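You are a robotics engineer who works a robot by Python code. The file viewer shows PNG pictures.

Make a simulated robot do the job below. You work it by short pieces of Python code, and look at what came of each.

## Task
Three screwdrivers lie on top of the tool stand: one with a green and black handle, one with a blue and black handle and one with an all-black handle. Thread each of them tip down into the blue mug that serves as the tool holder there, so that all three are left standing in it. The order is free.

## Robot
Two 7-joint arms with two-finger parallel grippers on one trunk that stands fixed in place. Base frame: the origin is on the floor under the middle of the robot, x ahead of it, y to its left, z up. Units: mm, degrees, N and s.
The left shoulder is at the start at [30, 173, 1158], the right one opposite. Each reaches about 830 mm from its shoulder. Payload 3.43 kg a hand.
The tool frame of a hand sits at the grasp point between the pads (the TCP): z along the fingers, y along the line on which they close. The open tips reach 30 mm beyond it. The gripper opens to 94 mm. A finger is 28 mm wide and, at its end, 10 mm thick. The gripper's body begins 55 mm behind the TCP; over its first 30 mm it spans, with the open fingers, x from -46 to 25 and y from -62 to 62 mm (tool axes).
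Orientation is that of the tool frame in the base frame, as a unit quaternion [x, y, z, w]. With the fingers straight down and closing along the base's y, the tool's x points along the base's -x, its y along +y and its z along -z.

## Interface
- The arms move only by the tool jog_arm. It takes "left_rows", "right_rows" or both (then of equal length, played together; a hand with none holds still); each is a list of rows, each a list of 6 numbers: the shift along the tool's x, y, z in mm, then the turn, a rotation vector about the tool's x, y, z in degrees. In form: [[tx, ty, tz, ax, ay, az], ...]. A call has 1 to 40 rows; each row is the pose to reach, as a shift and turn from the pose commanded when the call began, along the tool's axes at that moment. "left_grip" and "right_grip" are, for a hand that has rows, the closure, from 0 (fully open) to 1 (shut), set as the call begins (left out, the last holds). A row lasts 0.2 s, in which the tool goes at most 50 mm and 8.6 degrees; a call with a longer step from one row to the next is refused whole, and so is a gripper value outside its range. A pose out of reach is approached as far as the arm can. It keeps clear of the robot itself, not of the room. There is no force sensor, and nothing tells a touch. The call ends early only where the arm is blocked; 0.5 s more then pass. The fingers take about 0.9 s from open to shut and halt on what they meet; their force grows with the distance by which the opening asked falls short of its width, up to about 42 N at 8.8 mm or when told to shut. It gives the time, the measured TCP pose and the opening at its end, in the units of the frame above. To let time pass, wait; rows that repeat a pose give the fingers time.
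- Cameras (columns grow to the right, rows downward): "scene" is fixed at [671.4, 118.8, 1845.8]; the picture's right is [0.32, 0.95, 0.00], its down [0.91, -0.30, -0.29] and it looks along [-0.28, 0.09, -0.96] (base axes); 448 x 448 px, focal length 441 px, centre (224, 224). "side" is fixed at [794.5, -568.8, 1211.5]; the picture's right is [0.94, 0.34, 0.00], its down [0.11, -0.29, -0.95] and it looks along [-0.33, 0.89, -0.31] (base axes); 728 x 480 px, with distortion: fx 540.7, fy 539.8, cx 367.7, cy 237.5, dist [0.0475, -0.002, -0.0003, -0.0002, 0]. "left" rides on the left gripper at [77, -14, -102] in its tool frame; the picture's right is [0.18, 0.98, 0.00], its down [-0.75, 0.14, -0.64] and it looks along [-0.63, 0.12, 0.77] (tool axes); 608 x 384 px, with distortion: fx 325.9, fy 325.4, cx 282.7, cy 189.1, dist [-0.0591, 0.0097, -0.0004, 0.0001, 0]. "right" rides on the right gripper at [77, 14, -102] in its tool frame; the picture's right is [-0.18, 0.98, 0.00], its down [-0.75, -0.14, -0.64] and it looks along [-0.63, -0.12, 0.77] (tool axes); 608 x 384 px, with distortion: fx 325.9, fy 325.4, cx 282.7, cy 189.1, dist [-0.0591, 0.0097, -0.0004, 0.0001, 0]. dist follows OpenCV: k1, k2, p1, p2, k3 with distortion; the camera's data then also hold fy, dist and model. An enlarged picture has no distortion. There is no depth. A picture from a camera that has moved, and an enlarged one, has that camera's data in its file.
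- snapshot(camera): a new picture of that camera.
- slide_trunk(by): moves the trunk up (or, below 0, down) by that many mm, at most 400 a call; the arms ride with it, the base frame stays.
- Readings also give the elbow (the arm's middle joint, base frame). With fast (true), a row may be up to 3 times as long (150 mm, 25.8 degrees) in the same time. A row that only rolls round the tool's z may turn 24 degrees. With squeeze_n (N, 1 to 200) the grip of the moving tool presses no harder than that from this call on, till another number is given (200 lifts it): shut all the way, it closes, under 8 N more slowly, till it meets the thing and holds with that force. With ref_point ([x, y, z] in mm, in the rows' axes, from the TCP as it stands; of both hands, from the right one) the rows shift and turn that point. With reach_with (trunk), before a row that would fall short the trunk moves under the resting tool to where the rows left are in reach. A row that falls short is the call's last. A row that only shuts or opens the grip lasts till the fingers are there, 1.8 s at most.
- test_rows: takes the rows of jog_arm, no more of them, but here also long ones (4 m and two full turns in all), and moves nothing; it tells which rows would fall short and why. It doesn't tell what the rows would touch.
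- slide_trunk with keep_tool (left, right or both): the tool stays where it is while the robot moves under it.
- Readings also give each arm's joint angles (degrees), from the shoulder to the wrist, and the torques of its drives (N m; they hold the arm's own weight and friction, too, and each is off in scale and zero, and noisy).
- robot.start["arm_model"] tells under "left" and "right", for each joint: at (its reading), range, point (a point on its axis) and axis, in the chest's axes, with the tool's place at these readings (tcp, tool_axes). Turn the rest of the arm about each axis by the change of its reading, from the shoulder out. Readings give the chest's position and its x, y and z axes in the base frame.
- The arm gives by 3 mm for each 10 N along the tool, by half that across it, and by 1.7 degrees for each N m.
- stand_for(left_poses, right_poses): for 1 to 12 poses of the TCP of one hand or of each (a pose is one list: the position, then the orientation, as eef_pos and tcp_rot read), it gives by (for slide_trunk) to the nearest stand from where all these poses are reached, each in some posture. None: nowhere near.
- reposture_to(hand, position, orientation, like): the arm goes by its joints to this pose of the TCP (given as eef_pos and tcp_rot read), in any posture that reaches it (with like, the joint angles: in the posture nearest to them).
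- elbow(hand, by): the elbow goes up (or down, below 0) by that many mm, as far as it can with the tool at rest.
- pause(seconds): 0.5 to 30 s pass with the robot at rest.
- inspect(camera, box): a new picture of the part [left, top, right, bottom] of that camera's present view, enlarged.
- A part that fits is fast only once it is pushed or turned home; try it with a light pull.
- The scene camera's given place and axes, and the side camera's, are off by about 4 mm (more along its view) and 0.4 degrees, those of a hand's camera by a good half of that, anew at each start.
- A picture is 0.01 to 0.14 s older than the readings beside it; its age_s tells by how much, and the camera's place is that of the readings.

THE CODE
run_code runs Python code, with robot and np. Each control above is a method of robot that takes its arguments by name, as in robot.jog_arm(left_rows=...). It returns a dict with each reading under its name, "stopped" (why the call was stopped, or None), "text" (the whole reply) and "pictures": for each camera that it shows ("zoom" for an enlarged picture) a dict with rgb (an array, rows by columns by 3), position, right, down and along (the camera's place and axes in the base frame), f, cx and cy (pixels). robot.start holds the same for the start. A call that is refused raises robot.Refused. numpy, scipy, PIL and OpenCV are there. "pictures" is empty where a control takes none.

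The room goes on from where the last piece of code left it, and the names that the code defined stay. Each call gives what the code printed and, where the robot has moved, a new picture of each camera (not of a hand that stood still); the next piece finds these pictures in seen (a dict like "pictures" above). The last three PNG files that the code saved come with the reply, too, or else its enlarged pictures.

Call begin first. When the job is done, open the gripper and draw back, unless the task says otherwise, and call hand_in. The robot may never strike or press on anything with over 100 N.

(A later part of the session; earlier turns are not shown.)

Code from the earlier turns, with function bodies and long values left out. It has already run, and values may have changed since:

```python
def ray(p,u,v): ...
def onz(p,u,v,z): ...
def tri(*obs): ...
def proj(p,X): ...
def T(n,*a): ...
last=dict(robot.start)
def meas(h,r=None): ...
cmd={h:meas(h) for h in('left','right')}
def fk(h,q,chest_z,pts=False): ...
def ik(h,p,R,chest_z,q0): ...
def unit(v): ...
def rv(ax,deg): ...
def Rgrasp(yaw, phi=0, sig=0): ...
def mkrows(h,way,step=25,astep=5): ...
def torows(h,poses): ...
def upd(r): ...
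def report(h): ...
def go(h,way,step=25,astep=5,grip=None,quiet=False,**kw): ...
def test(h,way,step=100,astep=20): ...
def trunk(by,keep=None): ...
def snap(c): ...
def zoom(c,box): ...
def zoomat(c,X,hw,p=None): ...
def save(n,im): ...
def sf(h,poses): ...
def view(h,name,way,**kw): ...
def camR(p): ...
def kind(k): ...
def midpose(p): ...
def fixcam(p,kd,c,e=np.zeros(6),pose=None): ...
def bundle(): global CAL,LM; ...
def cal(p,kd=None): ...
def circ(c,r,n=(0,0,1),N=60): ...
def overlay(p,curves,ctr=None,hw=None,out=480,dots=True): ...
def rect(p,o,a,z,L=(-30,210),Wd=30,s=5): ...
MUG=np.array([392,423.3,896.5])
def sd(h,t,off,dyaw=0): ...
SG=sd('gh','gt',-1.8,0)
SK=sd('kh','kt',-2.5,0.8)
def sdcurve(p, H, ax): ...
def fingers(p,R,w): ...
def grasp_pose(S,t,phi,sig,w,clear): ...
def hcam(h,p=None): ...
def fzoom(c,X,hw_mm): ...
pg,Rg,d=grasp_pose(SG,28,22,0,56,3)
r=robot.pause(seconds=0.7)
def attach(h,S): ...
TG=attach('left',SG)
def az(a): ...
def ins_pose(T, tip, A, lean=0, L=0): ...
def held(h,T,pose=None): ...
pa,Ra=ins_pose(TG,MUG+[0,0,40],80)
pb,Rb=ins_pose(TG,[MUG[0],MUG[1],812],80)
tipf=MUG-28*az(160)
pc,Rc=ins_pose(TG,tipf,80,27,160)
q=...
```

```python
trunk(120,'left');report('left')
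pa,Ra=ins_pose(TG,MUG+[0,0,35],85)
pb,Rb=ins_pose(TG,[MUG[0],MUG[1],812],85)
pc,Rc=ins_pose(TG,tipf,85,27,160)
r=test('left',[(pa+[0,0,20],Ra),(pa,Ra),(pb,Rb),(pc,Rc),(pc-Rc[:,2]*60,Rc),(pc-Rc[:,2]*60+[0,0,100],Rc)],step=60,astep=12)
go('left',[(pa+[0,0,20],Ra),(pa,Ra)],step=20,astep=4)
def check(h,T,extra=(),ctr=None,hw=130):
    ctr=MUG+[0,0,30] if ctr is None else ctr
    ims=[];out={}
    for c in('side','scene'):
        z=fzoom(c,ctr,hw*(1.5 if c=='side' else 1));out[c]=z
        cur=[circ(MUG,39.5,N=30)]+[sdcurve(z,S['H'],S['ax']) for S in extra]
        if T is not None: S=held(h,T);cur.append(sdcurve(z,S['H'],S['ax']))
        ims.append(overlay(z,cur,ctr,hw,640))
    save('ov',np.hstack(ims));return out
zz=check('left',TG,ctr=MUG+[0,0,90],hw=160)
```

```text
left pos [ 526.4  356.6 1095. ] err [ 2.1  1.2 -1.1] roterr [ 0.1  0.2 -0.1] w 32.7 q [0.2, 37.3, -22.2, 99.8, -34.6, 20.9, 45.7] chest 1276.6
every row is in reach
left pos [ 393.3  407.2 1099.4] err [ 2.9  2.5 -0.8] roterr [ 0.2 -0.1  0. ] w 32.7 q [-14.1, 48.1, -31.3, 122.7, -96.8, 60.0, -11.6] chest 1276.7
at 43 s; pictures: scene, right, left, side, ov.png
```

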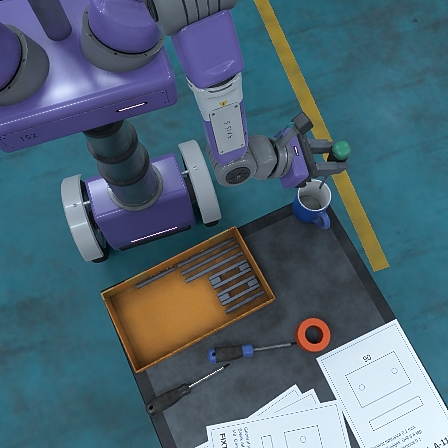

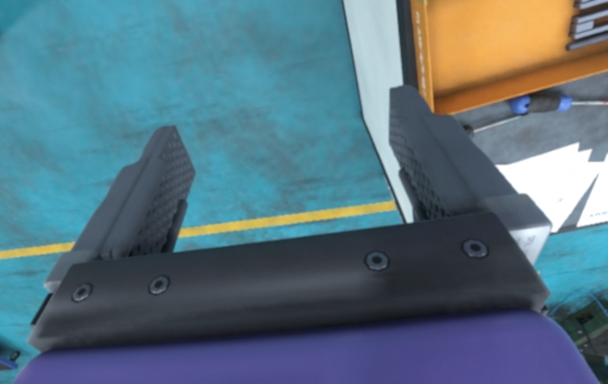

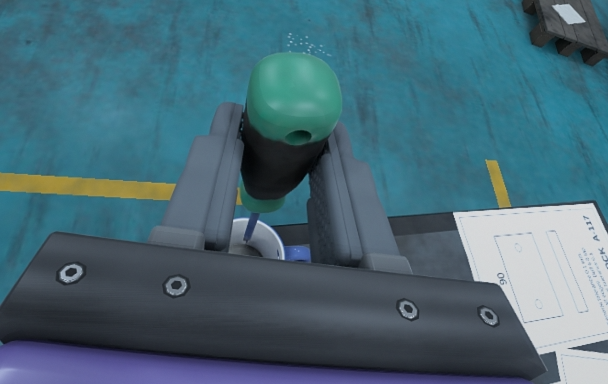

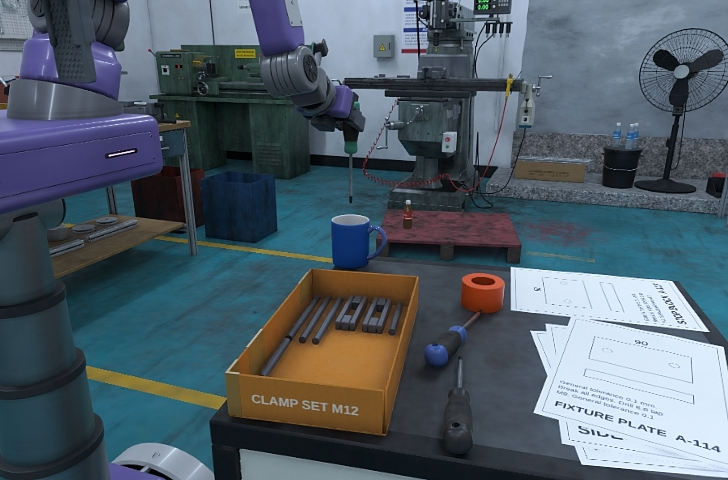

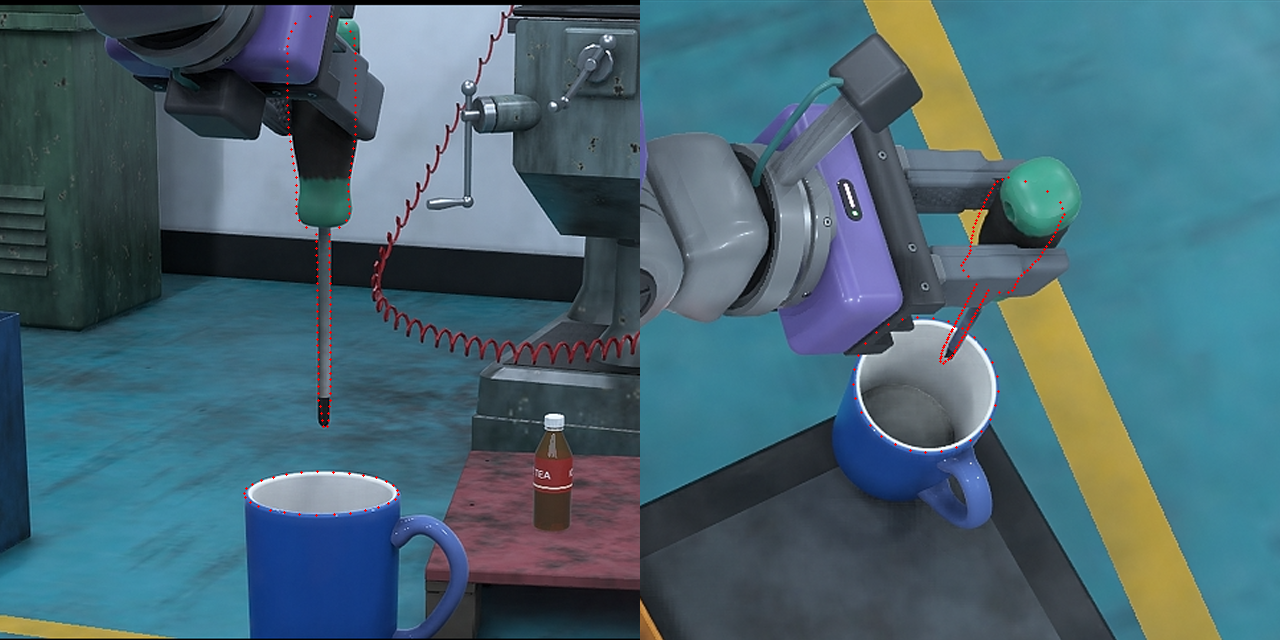

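```python
cmd['left']=(cmd['left'][0]+[1.8,1.8,-0.5],cmd['left'][1])
def leanway(T,t0,t1,A,l0,l1,L,n=6):
    return [ins_pose(T,np.array(t0)+(np.array(t1)-t0)*k/n,A,l0+(l1-l0)*k/n,L) for k in range(1,n+1)]
t0=np.array([MUG[0],MUG[1],820.]);tipf=MUG-26*az(160);tipf[2]=811
go('left',[ins_pose(TG,MUG+[0,0,25],85),ins_pose(TG,t0,85)],step=15,quiet=True)
go('left',leanway(TG,t0,tipf,85,0,25,160),step=8,astep=2.5)
zz=check('left',TG,hw=110)
```

```text
left pos [348.2 419.4 966.2] err [ 0.8 -1.   0.3] roterr [ 0.1  0.1 -0.3] w 32.7 q [1.3, 66.4, -27.8, 126.4, -129.0, 64.2, 45.2] chest 1276.7
at 48 s; pictures: scene, left, side, ov.png
```

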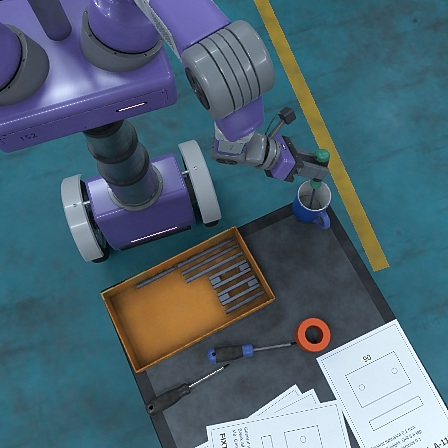

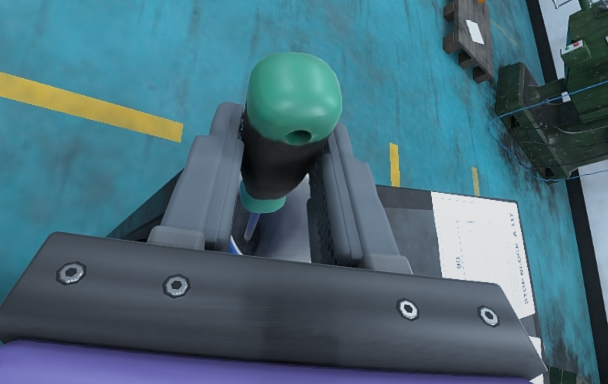

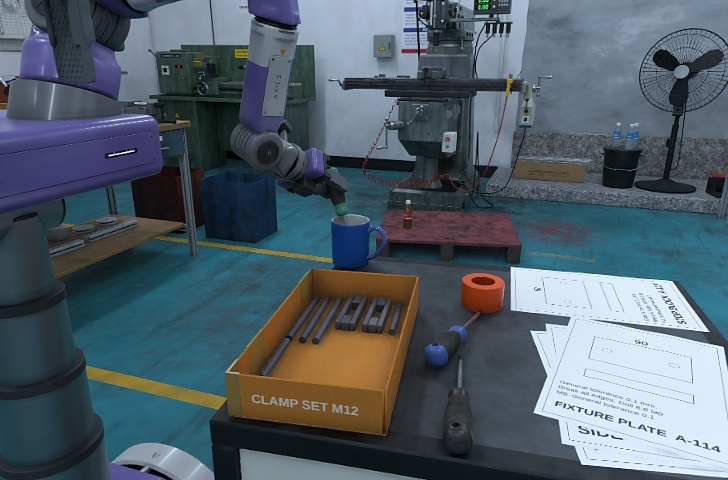

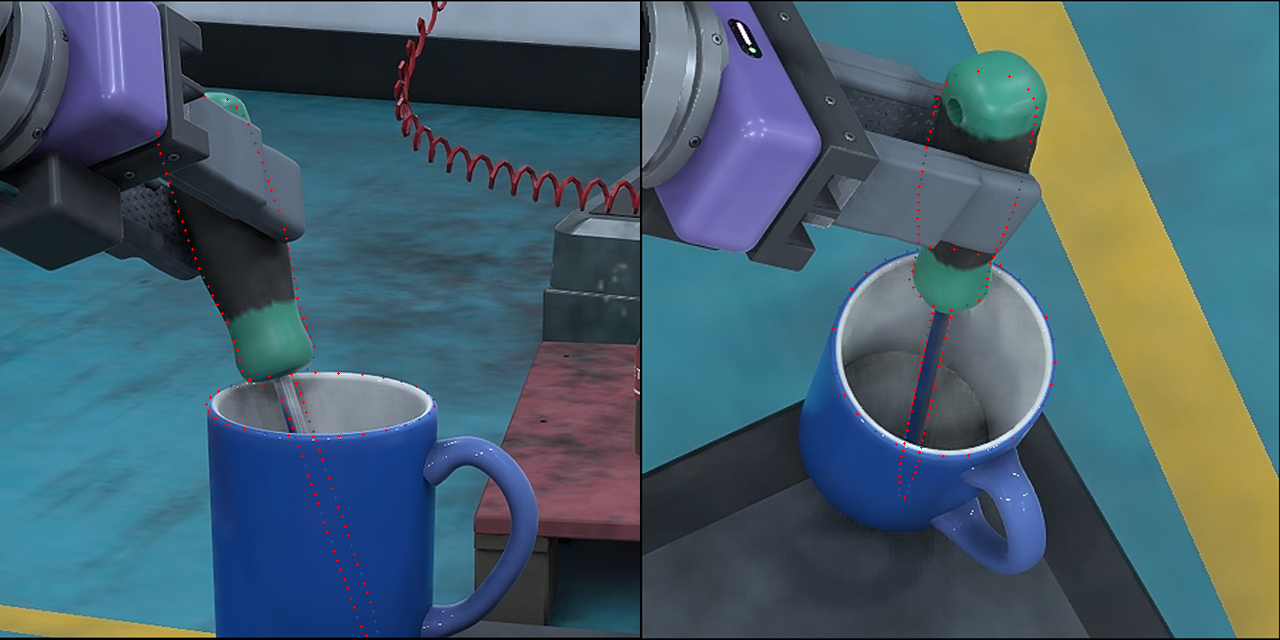

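```python
print(last['left_joint torques'])
tipf=MUG-30*az(160);tipf[2]=808
go('left',[ins_pose(TG,tipf,85,27,160)],step=2,astep=0.7)
print(last['left_joint torques'])
def gw(w): return float(np.clip(1-w/94.1,0,1))
go('left',[cmd['left']],grip=gw(38));
go('left',[cmd['left']],grip=gw(46));
go('left',[cmd['left']],grip=gw(60));
r=robot.pause(seconds=1);upd(r)
zz=check('left',TG,hw=110)
```

```text
[-5.01, -18.07, -0.45, -0.95, 0.23, 1.57, -0.16]
left pos [345.4 419.6 963.3] err [-0.7 -1.2  2.8] roterr [ 0.3 -0.4 -0. ] w 32.7 q [2.4, 67.1, -27.4, 126.6, -130.9, 65.9, 48.6] chest 1276.7
[-4.81, -14.39, 0.49, -1.38, -0.31, 0.31, -0.26]
left pos [345.9 420.1 961.5] err [-0.2 -0.7  1. ] roterr [-0.2  0.1  0.2] w 37.8 q [2.4, 67.1, -27.4, 126.3, -130.6, 65.2, 48.0] chest 1276.7
left pos [346.1 420.1 961.6] err [-0.  -0.7  1.1] roterr [-0.2  0.1  0.2] w 46.0 q [2.4, 67.0, -27.4, 126.3, -130.6, 65.2, 48.0] chest 1276.7
left pos [346.1 420.1 961.6] err [-0.  -0.7  1.1] roterr [-0.2  0.1  0.2] w 59.8 q [2.4, 67.0, -27.4, 126.3, -130.6, 65.2, 48.0] chest 1276.7
at 52 s; pictures: scene, left, side, ov.png
```

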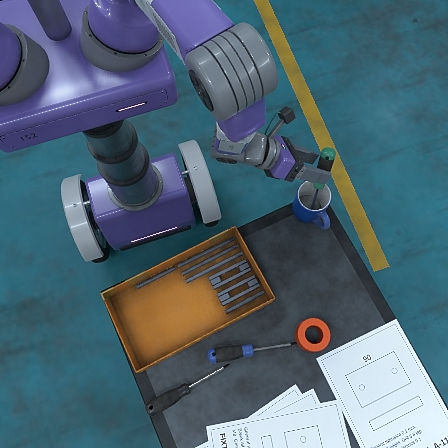

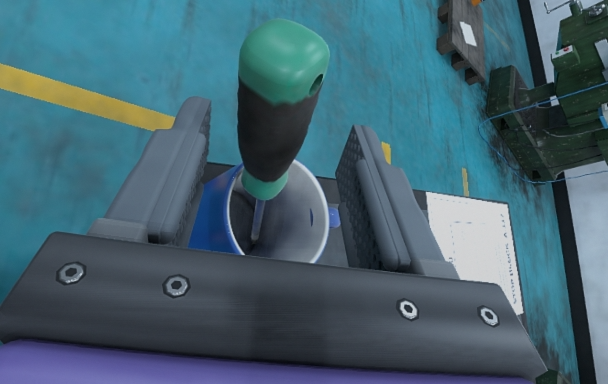

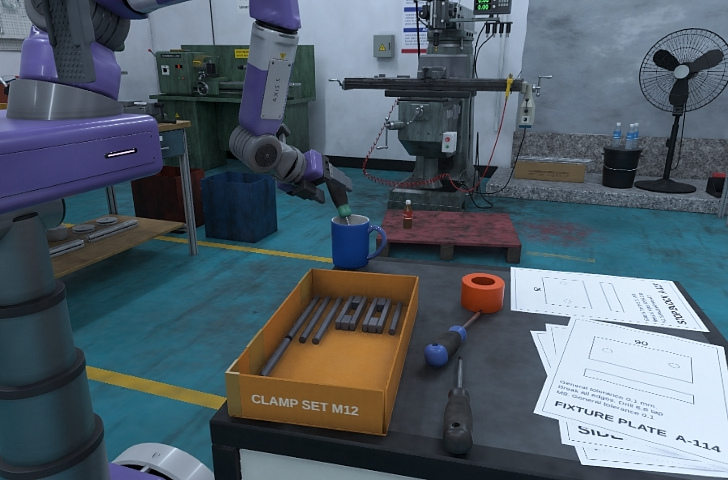

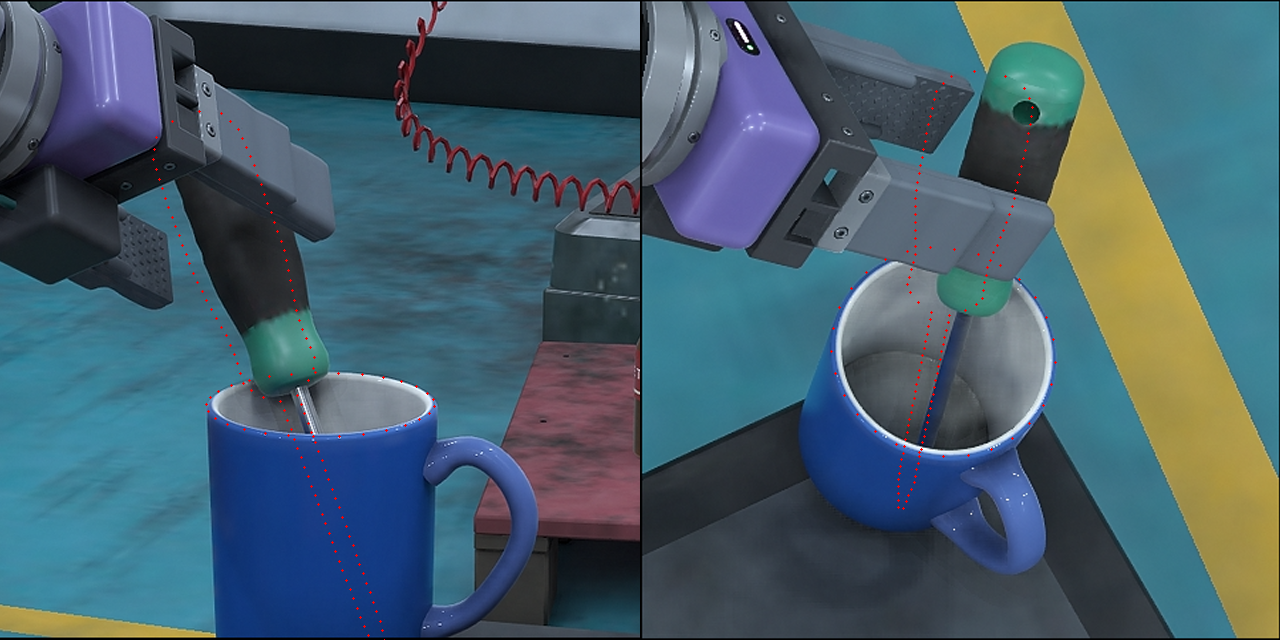

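```python
p,R=cmd['left']
go('left',[(p-R[:,2]*45,R),(p-R[:,2]*55+[10,-10,90],R)],step=12)
r=robot.pause(seconds=2);upd(r)
zz=check('left',None,hw=110)
q=hcam('left');save('hand',overlay(q,[circ(MUG,39.5)],out=768))
```

```text
left pos [ 340.   363.3 1077.2] err [-0.3 -2.3 -0.4] roterr [-0.1  0.2  0.1] w 59.8 q [-12.1, 45.6, -25.4, 141.8, -117.5, 65.2, 35.9] chest 1276.7
at 57 s; pictures: scene, left, side, ov.png, hand.png
```

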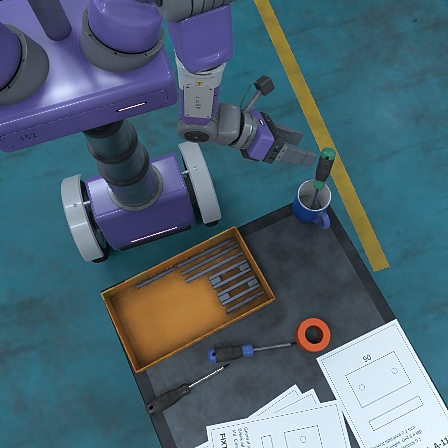

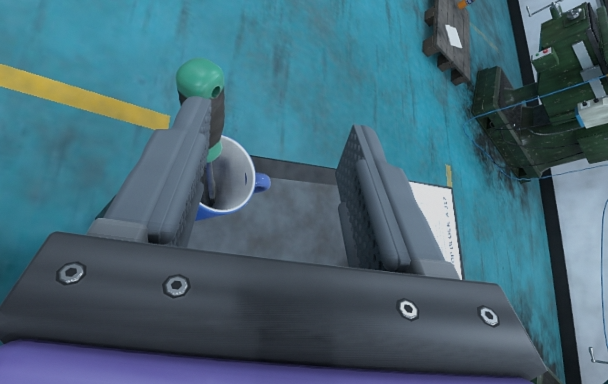

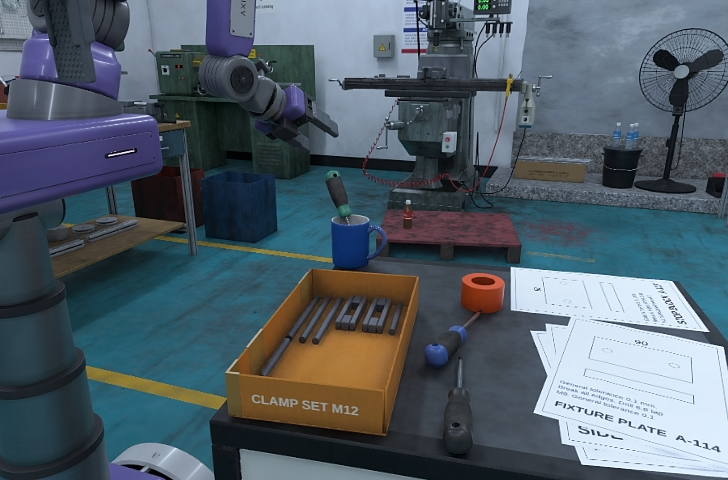

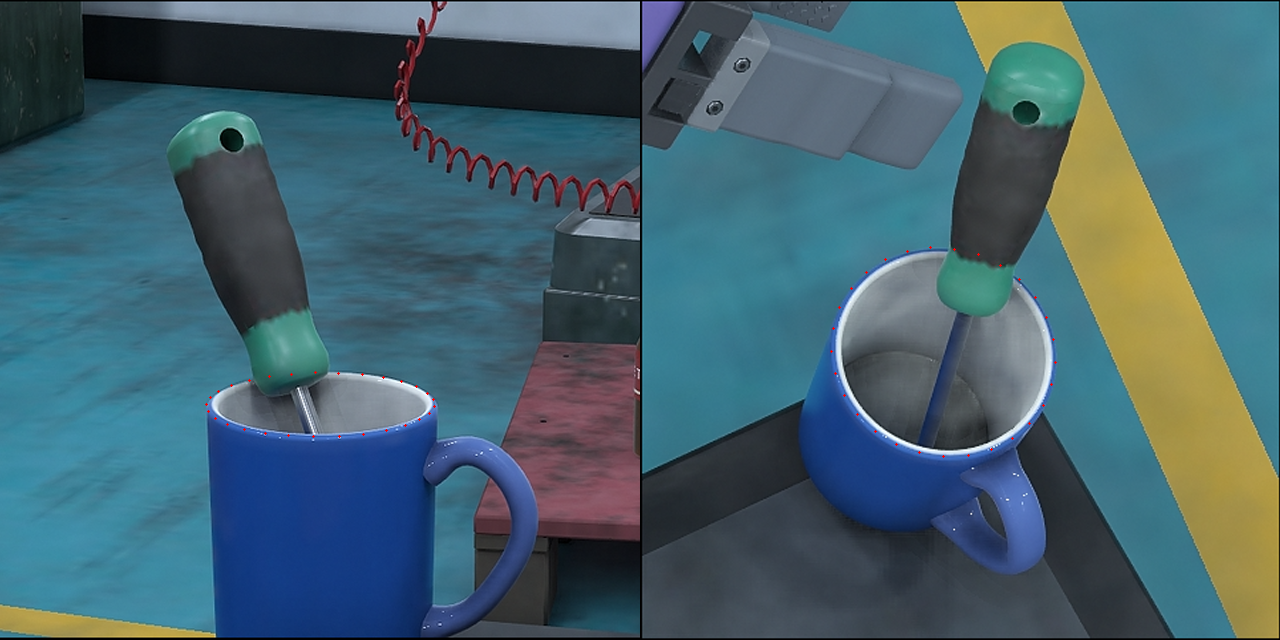

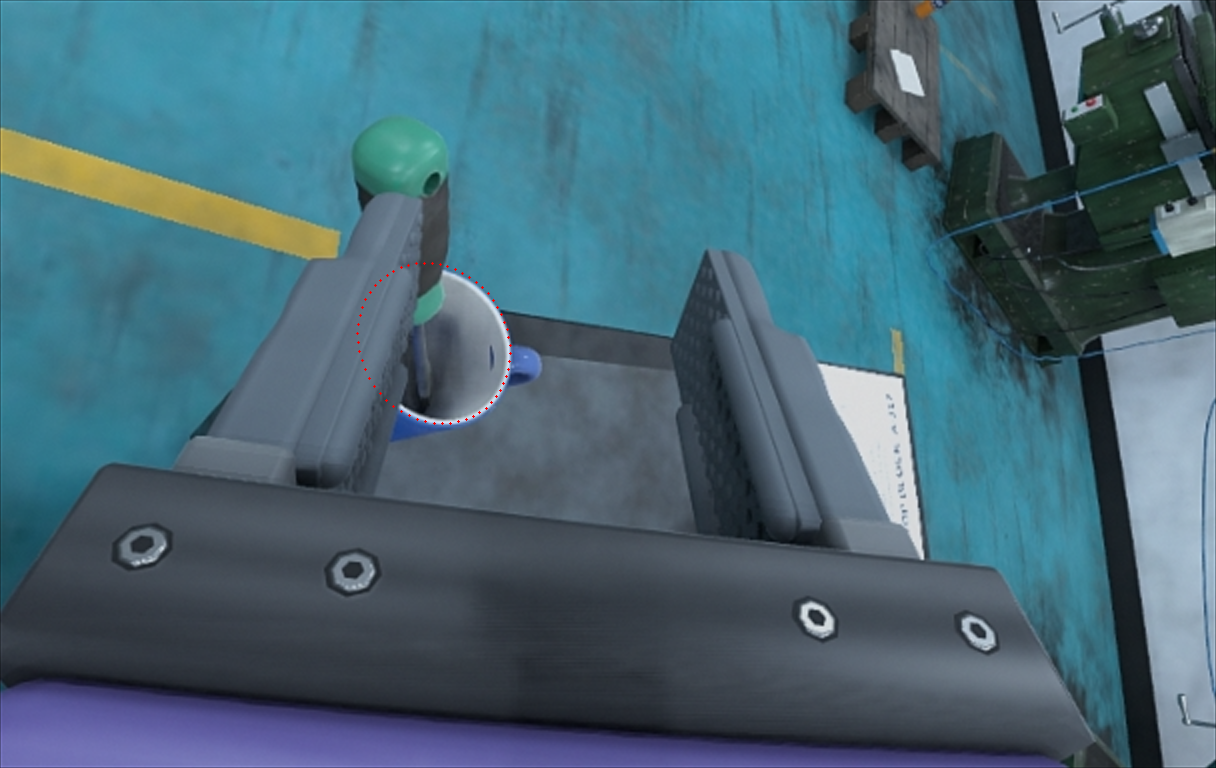

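```python
def ovpix(p,u,v,ctr,hw,out=640):
    uc,vc=proj(p,ctr)[0];hp=hw*p['f']/((np.array(ctr)-p['position'])@p['along']);s=out/(2*hp)
    return p,uc-hp+u/s,vc-hp+v/s
def fitsd(zz,b_side,b_sc,c_side,c_sc,ctr=None,hw=110):
    ctr=MUG+[0,0,30] if ctr is None else ctr
    B,e1=tri(ovpix(zz['side'],*b_side,ctr,hw),ovpix(zz['scene'],b_sc[0]-640,b_sc[1],ctr,hw))
    Cc,e2=tri(ovpix(zz['side'],*c_side,ctr,hw),ovpix(zz['scene'],c_sc[0]-640,c_sc[1],ctr,hw))
    ax=unit(Cc-B);H=Cc-81*ax;tip=H+189*ax
    print('len',np.linalg.norm(Cc-B),e1,e2,'H',H,'tip-mug',tip-[MUG[0],MUG[1],0],'lean',np.degrees(np.arccos(-ax[2])),'az',np.degrees(np.arctan2(-ax[1],-ax[0])))
    return dict(H=H,ax=ax)
IG=fitsd(zz,(213,146),(1034,88),(290,365),(974,286))
way=[((380,400,1180),Rgrasp(30,30,0)),((300,600,1280),Rgrasp(0,0,0))]
test('left',way)
go('left',way,step=30,astep=6)
trunk(1030-last['chest position'][2],'right');report('right');report('left')
for sig in(16,18,20,22,24):
  for phi in (0,8):
    pk,Rk,d=grasp_pose(SK,25,phi,sig,44,1.0)
    w=pk-Rk[:,2]*205
    r=robot.test_rows(right_rows=torows('right',mkrows('right',[((560,-120,1020),Rgrasp(50,0,10)),(pk+[-30,0,70],Rk),(pk,Rk)],100,20)))
    print(sig,phi,pk,round(d,1),round(np.linalg.norm(w-[30,-173.4,1030])),r['text'][:200])
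```

```text
len 83.32800896181475 [0.7, 0.7] [0.6, 0.6] H [338.  460.7 973.6] tip-mug [ 30.7 -10.7 811.6] lean 31.00605603217731 az 150.39806301546187
every row is in reach
left pos [ 298.2  595.7 1279.2] err [-1.8 -4.3 -0.8] roterr [ 0.  -0.2 -0.1] w 59.8 q [33.0, 17.5, -24.5, 72.3, -4.0, 75.0, -55.1] chest 1276.7
right pos [ 431.8 -280.2 1217.9] err [0.7 0.2 0.6] roterr [0. 0. 0.] w 94.1 q [-11.3, 15.8, -9.4, 61.0, -17.9, 103.5, -2.4] chest 1032.2
left pos [ 297.7  595.7 1034.2] err [0. 0. 0.] roterr [0. 0. 0.] w 59.8 q [33.0, 17.5, -24.5, 72.8, -4.0, 74.5, -55.1] chest 1032.2
16 0 [705.1 -44.5 838.7] 22.4 631 right hand would fall short: row 7 (row 7: the arm is stretched; short by 16.0 mm and 0.0 degrees; no clear posture reaches the last pose from here; it does with the tool turned by [5.0, -30.0, 0.0] d
16 8 [705.2 -47.9 840.3] 24.3 631 right hand would fall short: row 7 (row 7: the arm is stretched; short by 24.0 mm and 0.0 degrees; no clear posture reaches the last pose from here; it does with the tool turned by [6.0, -29.0, -4.0] 
18 0 [704.  -44.7 839.4] 23.4 623 every row is in reach
18 8 [704.1 -48.2 841. ] 25.3 623 every row is in reach
20 0 [702.9 -44.9 840.1] 24.5 615 every row is in reach
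20 8 [703.  -48.6 841.7] 26.4 615 every row is in reach
22 0 [701.7 -45.1 840.8] 25.5 607 every row is in reach
22 8 [701.8 -48.9 842.3] 27.4 607 every row is in reach
24 0 [700.5 -45.3 841.4] 26.6 599 every row is in reach
24 8 [700.5 -49.3 842.9] 28.5 600 every row is in reach
at 68 s; pictures: scene, left, side
```

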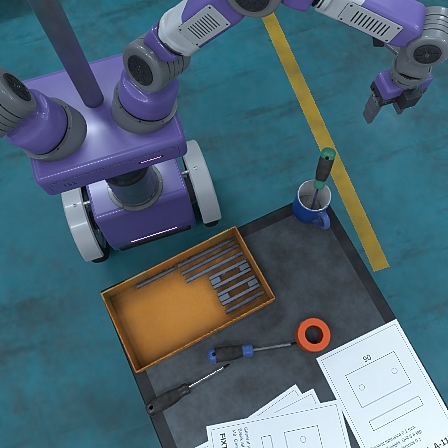

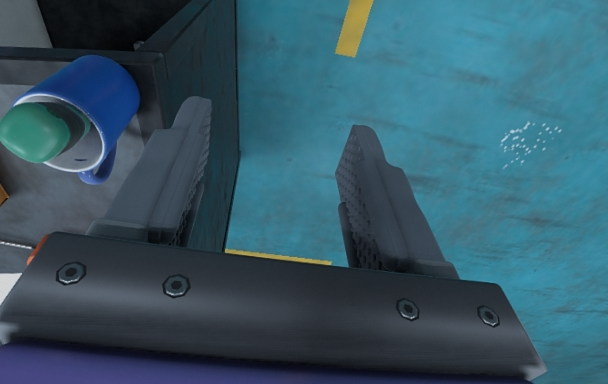

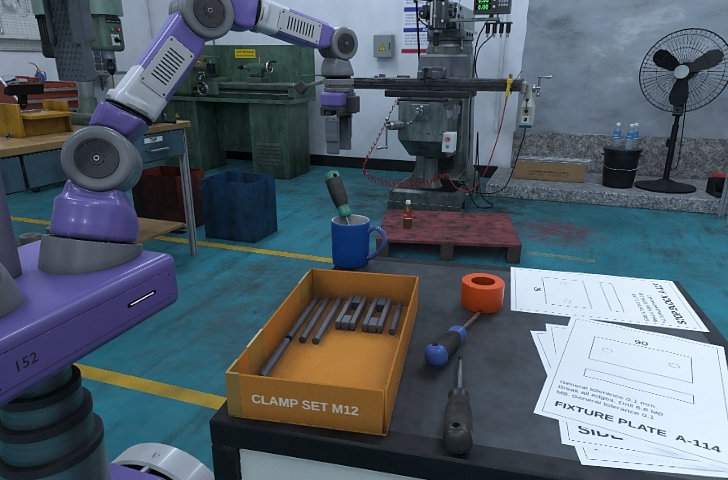

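```python
pk,Rk,d=grasp_pose(SK,28,0,19.5,43,1.0);print(pk,d)
way=[((540,-140,1050),Rgrasp(50,0,10)),(pk-Rk[:,2]*100,Rk),(pk-Rk[:,2]*45,Rk)]
test('right',way+[(pk,Rk)],step=50,astep=10)
go('right',way,step=22,astep=4,grip=gw(43))
r=robot.pause(seconds=0.7);upd(r);report('right')
print('fk',fk('right',last['right_joint angles'],last['chest position'][2])[0]-cmd['right'][0])
q=hcam('right');save('hand',overlay(q,[sdcurve(q,SK['H'],SK['ax']),fingers(*cmd['right'],last['right_width'])],out=768))
c=SK['H']+28*SK['ax']+[-10,0,25]
z=fzoom('side',c,110);save('ov',overlay(z,[sdcurve(z,SK['H'],SK['ax']),fingers(*cmd['right'],last['right_width'])],c,72,800))
```

```text
[702.7 -41.9 839.8] 24.227820621505582
every row is in reach
right pos [685.8 -45.7 883. ] err [-2.1 -1.3  0.8] roterr [-0.1  0.1 -0.1] w 42.9 q [-8.3, 69.3, 10.3, 43.5, -35.6, 55.7, -74.8] chest 1032.2
right pos [685.8 -45.6 882.8] err [-2.1 -1.2  0.6] roterr [-0.1  0.1 -0.1] w 42.9 q [-8.3, 69.2, 10.3, 43.6, -35.6, 55.7, -74.8] chest 1032.2
fk [-1.7 -1.3  1.3]
at 75 s; pictures: scene, right, side, hand.png, ov.png
```

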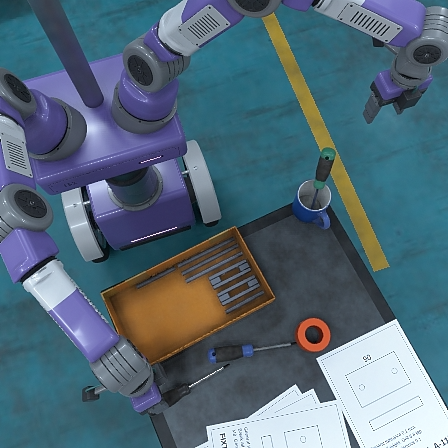

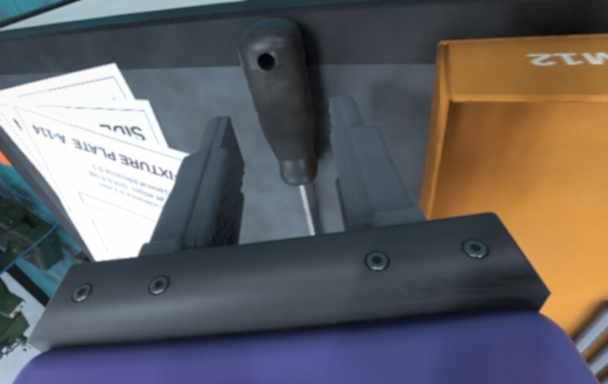

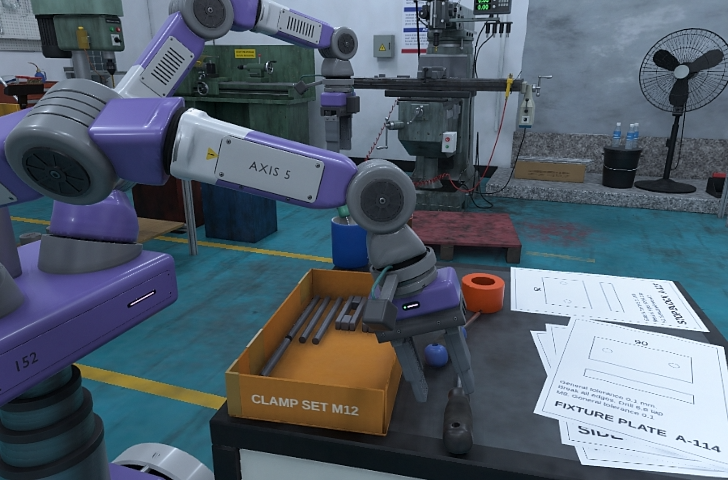

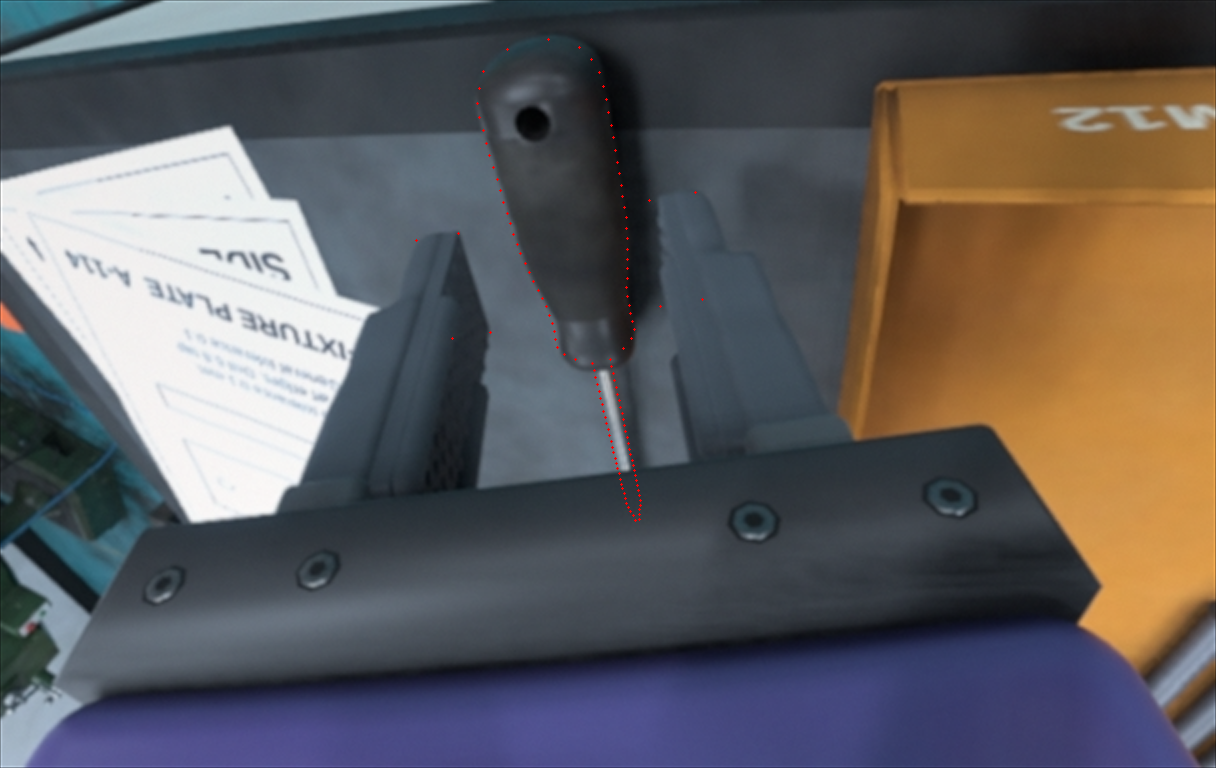

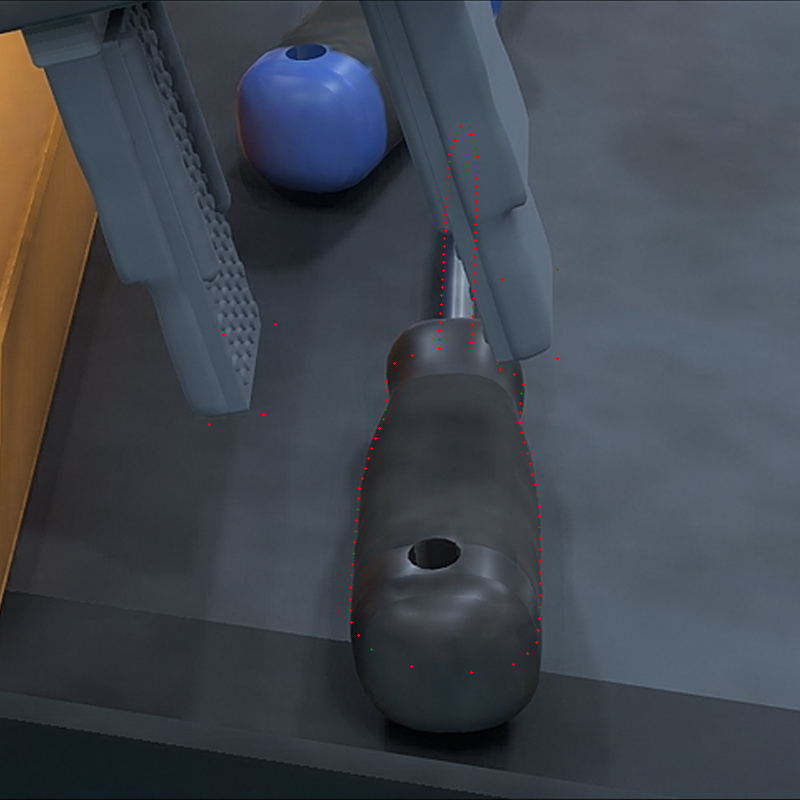

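```python
cmd['right']=(cmd['right'][0]+[-2,-1.2,0.8],cmd['right'][1])
go('right',[(pk-Rk[:,2]*30,Rk),(pk-Rk[:,2]*6,Rk)],step=6)
r=robot.pause(seconds=0.7);upd(r);report('right');print(last['right_joint torques'])
def closeup(h,S,c,hw=72):
    q=hcam(h);save('hand',overlay(q,[sdcurve(q,S['H'],S['ax']),fingers(*cmd[h],last[h+'_width'])],out=768))
    z=fzoom('side',c,hw*1.52);im=overlay(z,[sdcurve(z,S['H'],S['ax']),fingers(*cmd[h],last[h+'_width'])],c,hw,800)
    save('ov',255*(im/255.)**0.7)
closeup('right',SK,SK['H']+28*SK['ax']+[-25,0,20])
```

```text
right pos [701.6 -42.6 843.6] err [ 0.9 -0.4 -1.9] roterr [ 0.   0.1 -0.2] w 42.9 q [-8.0, 78.9, 10.8, 30.5, -35.0, 57.9, -78.7] chest 1032.2
right pos [701.8 -43.  843.7] err [ 1.1 -0.8 -1.8] roterr [-0.1  0.1 -0.1] w 42.9 q [-8.0, 78.9, 10.7, 30.5, -35.1, 57.8, -78.6] chest 1032.2
[-6.19, -23.37, 1.26, -5.66, -0.06, -0.17, 0.09]
at 78 s; pictures: scene, right, side, hand.png, ov.png
```

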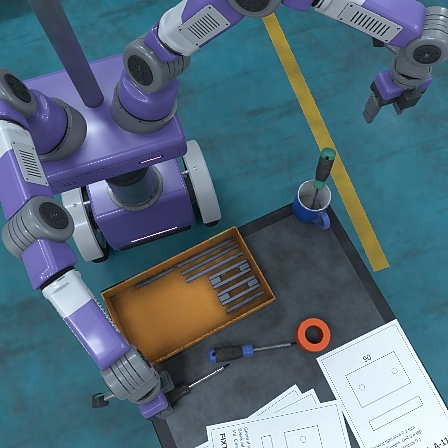

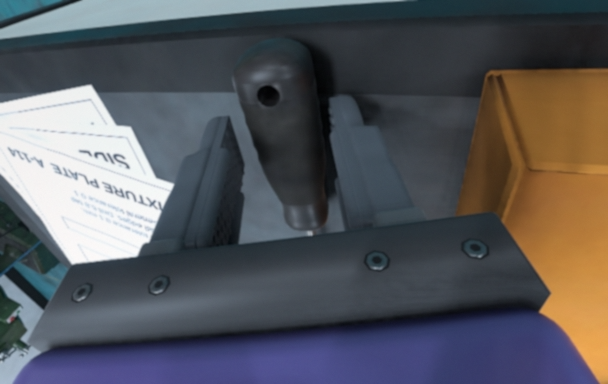

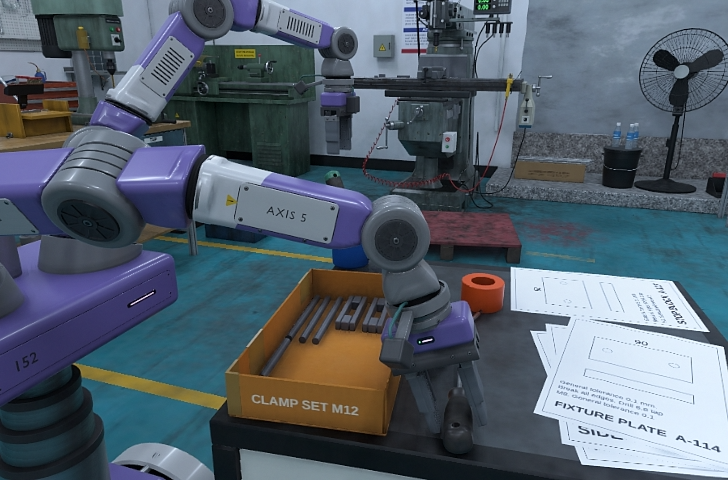

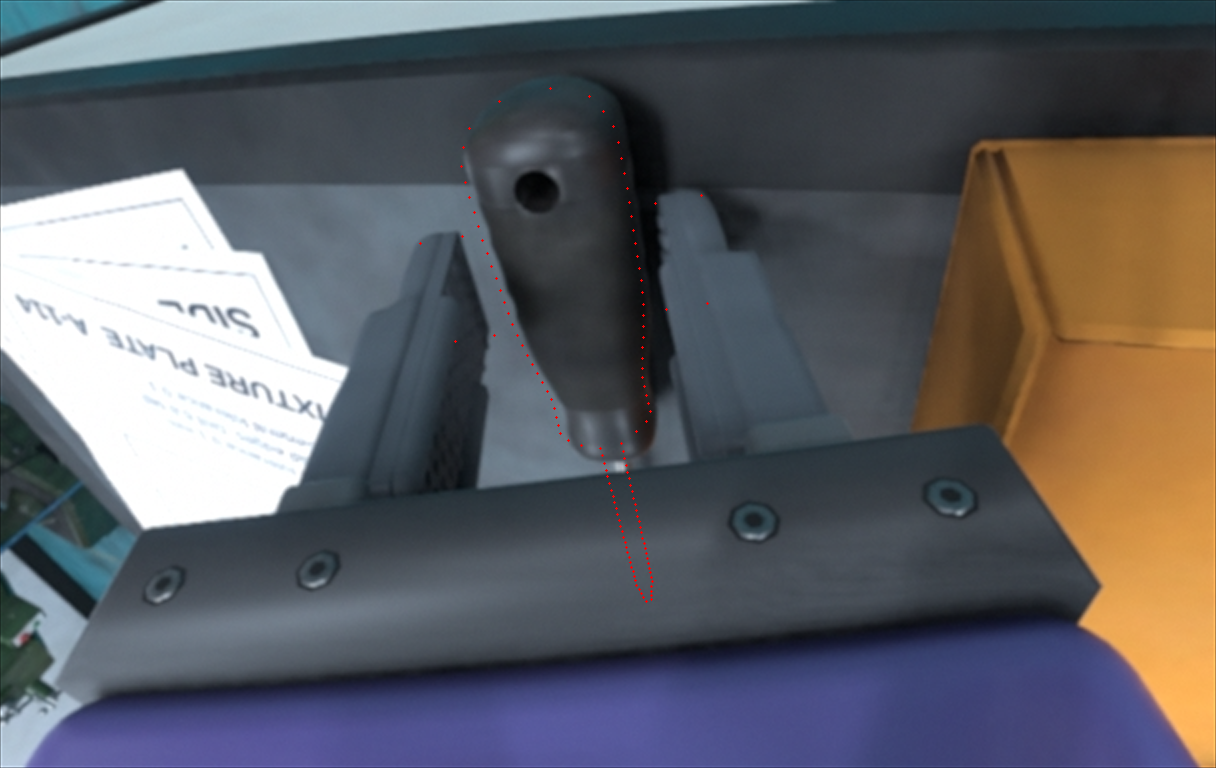

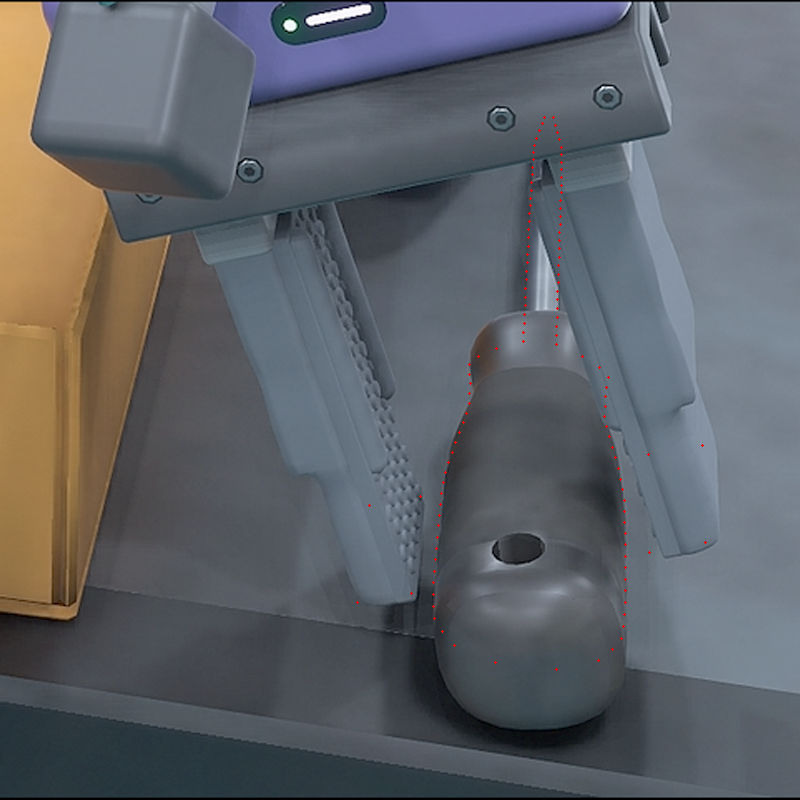

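```python
pk2=pk+[-1,0,0]
for dd,w in((3,43),(0.5,43)):
    go('right',[(pk2-Rk[:,2]*dd,Rk)],step=1.5)
    r=robot.pause(seconds=0.5);upd(r);print(dd,meas('right')[0]-cmd['right'][0],last['right_joint torques'])
closeup('right',SK,SK['H']+28*SK['ax']+[-25,0,20])
```

```text
right pos [702.3 -41.9 842.2] err [ 1.6  0.1 -0.4] roterr [-0.1  0.1 -0.1] w 42.9 q [-8.1, 79.6, 10.8, 29.6, -35.0, 58.0, -78.8] chest 1032.1
3 [ 1.7  0.1 -0.3] [-5.91, -23.19, 0.97, -5.88, -0.05, -0.13, 0.12]
right pos [704.5 -42.4 839.8] err [ 3.  -0.5 -0.5] roterr [-0.1  0.1 -0.1] w 42.9 q [-8.1, 80.3, 10.8, 28.5, -35.0, 58.3, -79.2] chest 1032.2
0.5 [ 3.1 -0.7 -0.6] [-5.82, -23.36, 1.29, -5.83, 0.01, -0.21, 0.08]
at 80 s; pictures: scene, right, side, hand.png, ov.png
```

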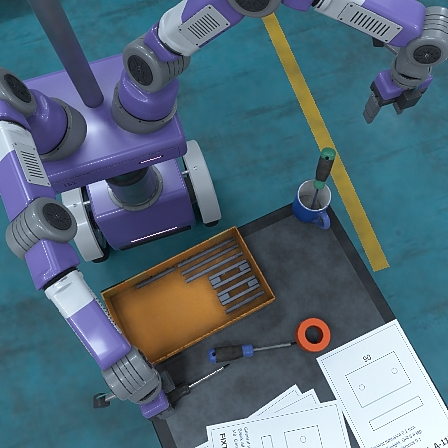

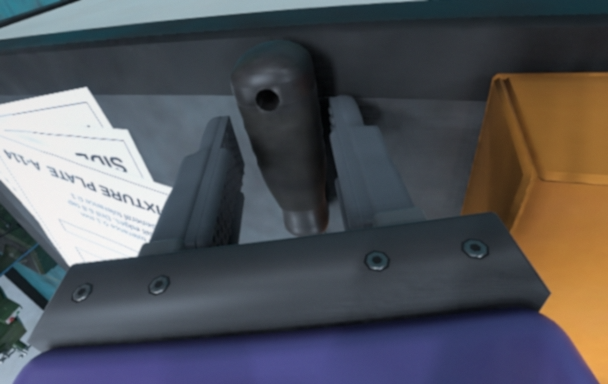

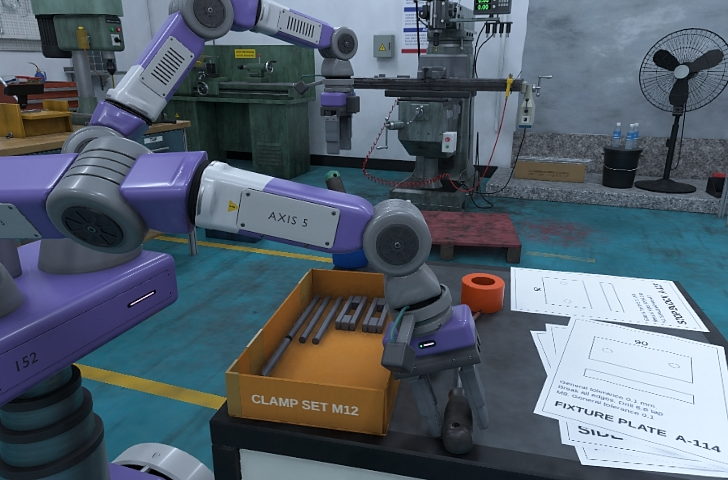

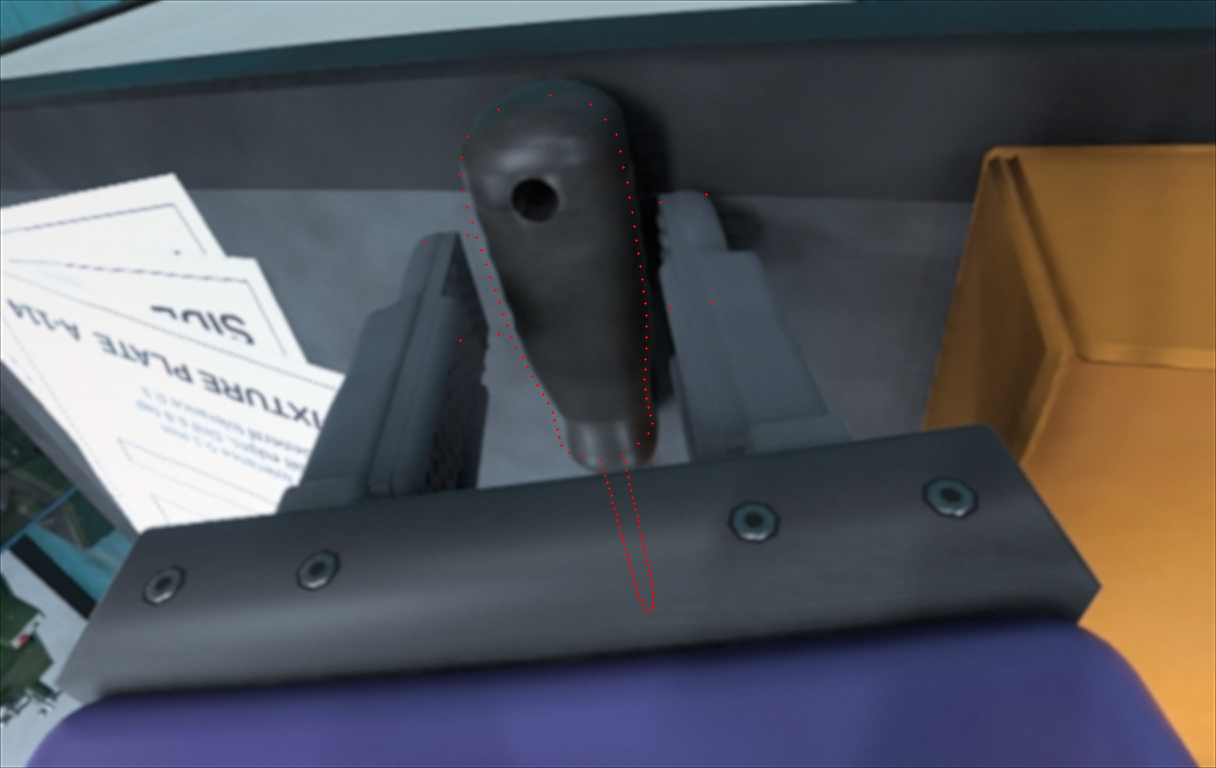

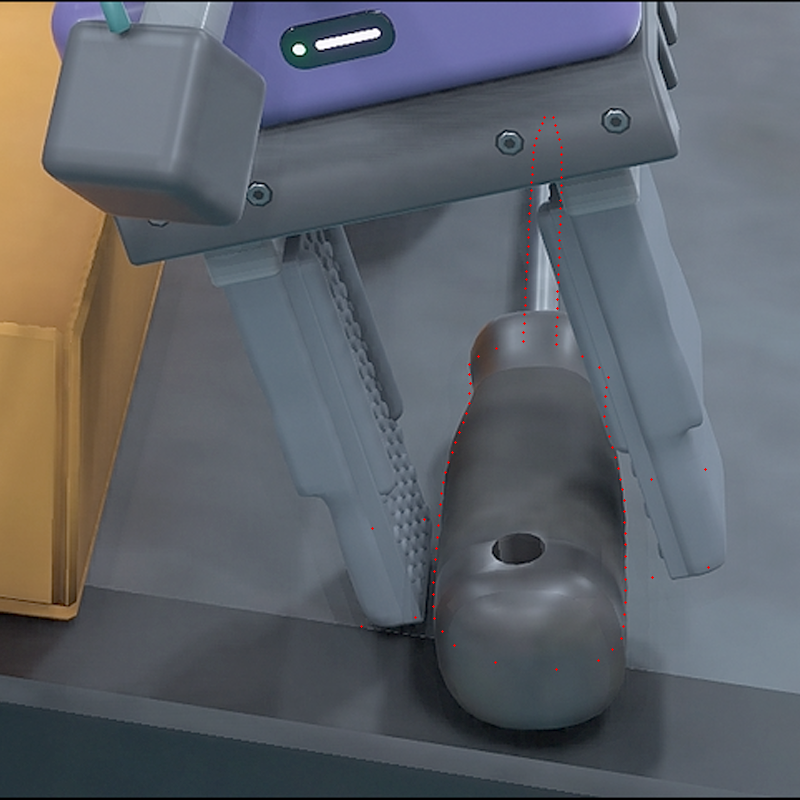

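```python
p=cmd['right'][0]+[-1,0,0]
go('right',[(p,Rk)],grip=gw(38));r=robot.pause(seconds=0.5);upd(r);t0=last['right_joint torques'][1];print(last['right_joint torques'])
for k in range(3):
    p=p+[0,0,-1]
    go('right',[(p,Rk)],quiet=True);r=robot.pause(seconds=0.5);upd(r);print(k,meas('right')[0],meas('right')[0]-cmd['right'][0],last['right_joint torques'])
    if last['right_joint torques'][1]-t0>1.0: break
go('right',[(p,Rk)],grip=1.0,squeeze_n=35);r=robot.pause(seconds=0.7);upd(r);report('right');print(last['right_joint torques'])
closeup('right',SK,SK['H']+28*SK['ax']+[-25,0,20])
```

```text
right pos [703.1 -41.4 839.9] err [ 2.6  0.5 -0.4] roterr [ 0.   0.1 -0.2] w 37.7 q [-8.0, 79.5, 10.6, 30.4, -35.1, 57.4, -78.5] chest 1032.2
[-6.15, -23.41, 1.4, -5.99, -0.09, -0.11, 0.06]
0 [702.4 -39.9 838.1] [ 1.9  2.  -1.2] [-5.96, -23.04, 1.18, -5.87, -0.03, -0.17, 0.03]
1 [701.9 -40.4 837.7] [ 1.4  1.5 -0.6] [-4.91, -22.82, 0.67, -5.56, -0.27, 0.04, 0.07]
2 [702.9 -41.7 836.7] [ 2.4  0.2 -0.6] [-5.2, -22.03, 1.24, -5.92, -0.27, -0.26, 0.0]
right pos [703.  -41.7 836.5] err [ 2.5  0.2 -0.8] roterr [-0.2  0.1 -0.4] w 32.8 q [-8.1, 80.0, 10.6, 29.5, -35.0, 57.7, -78.6] chest 1032.1
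right pos [703.  -41.7 836.5] err [ 2.5  0.2 -0.8] roterr [-0.2  0.1 -0.4] w 32.8 q [-8.1, 80.0, 10.6, 29.6, -35.1, 57.7, -78.6] chest 1032.2
[-5.42, -21.47, 1.08, -5.16, -0.07, -0.01, 0.08]
at 86 s; pictures: scene, right, side, hand.png, ov.png
```

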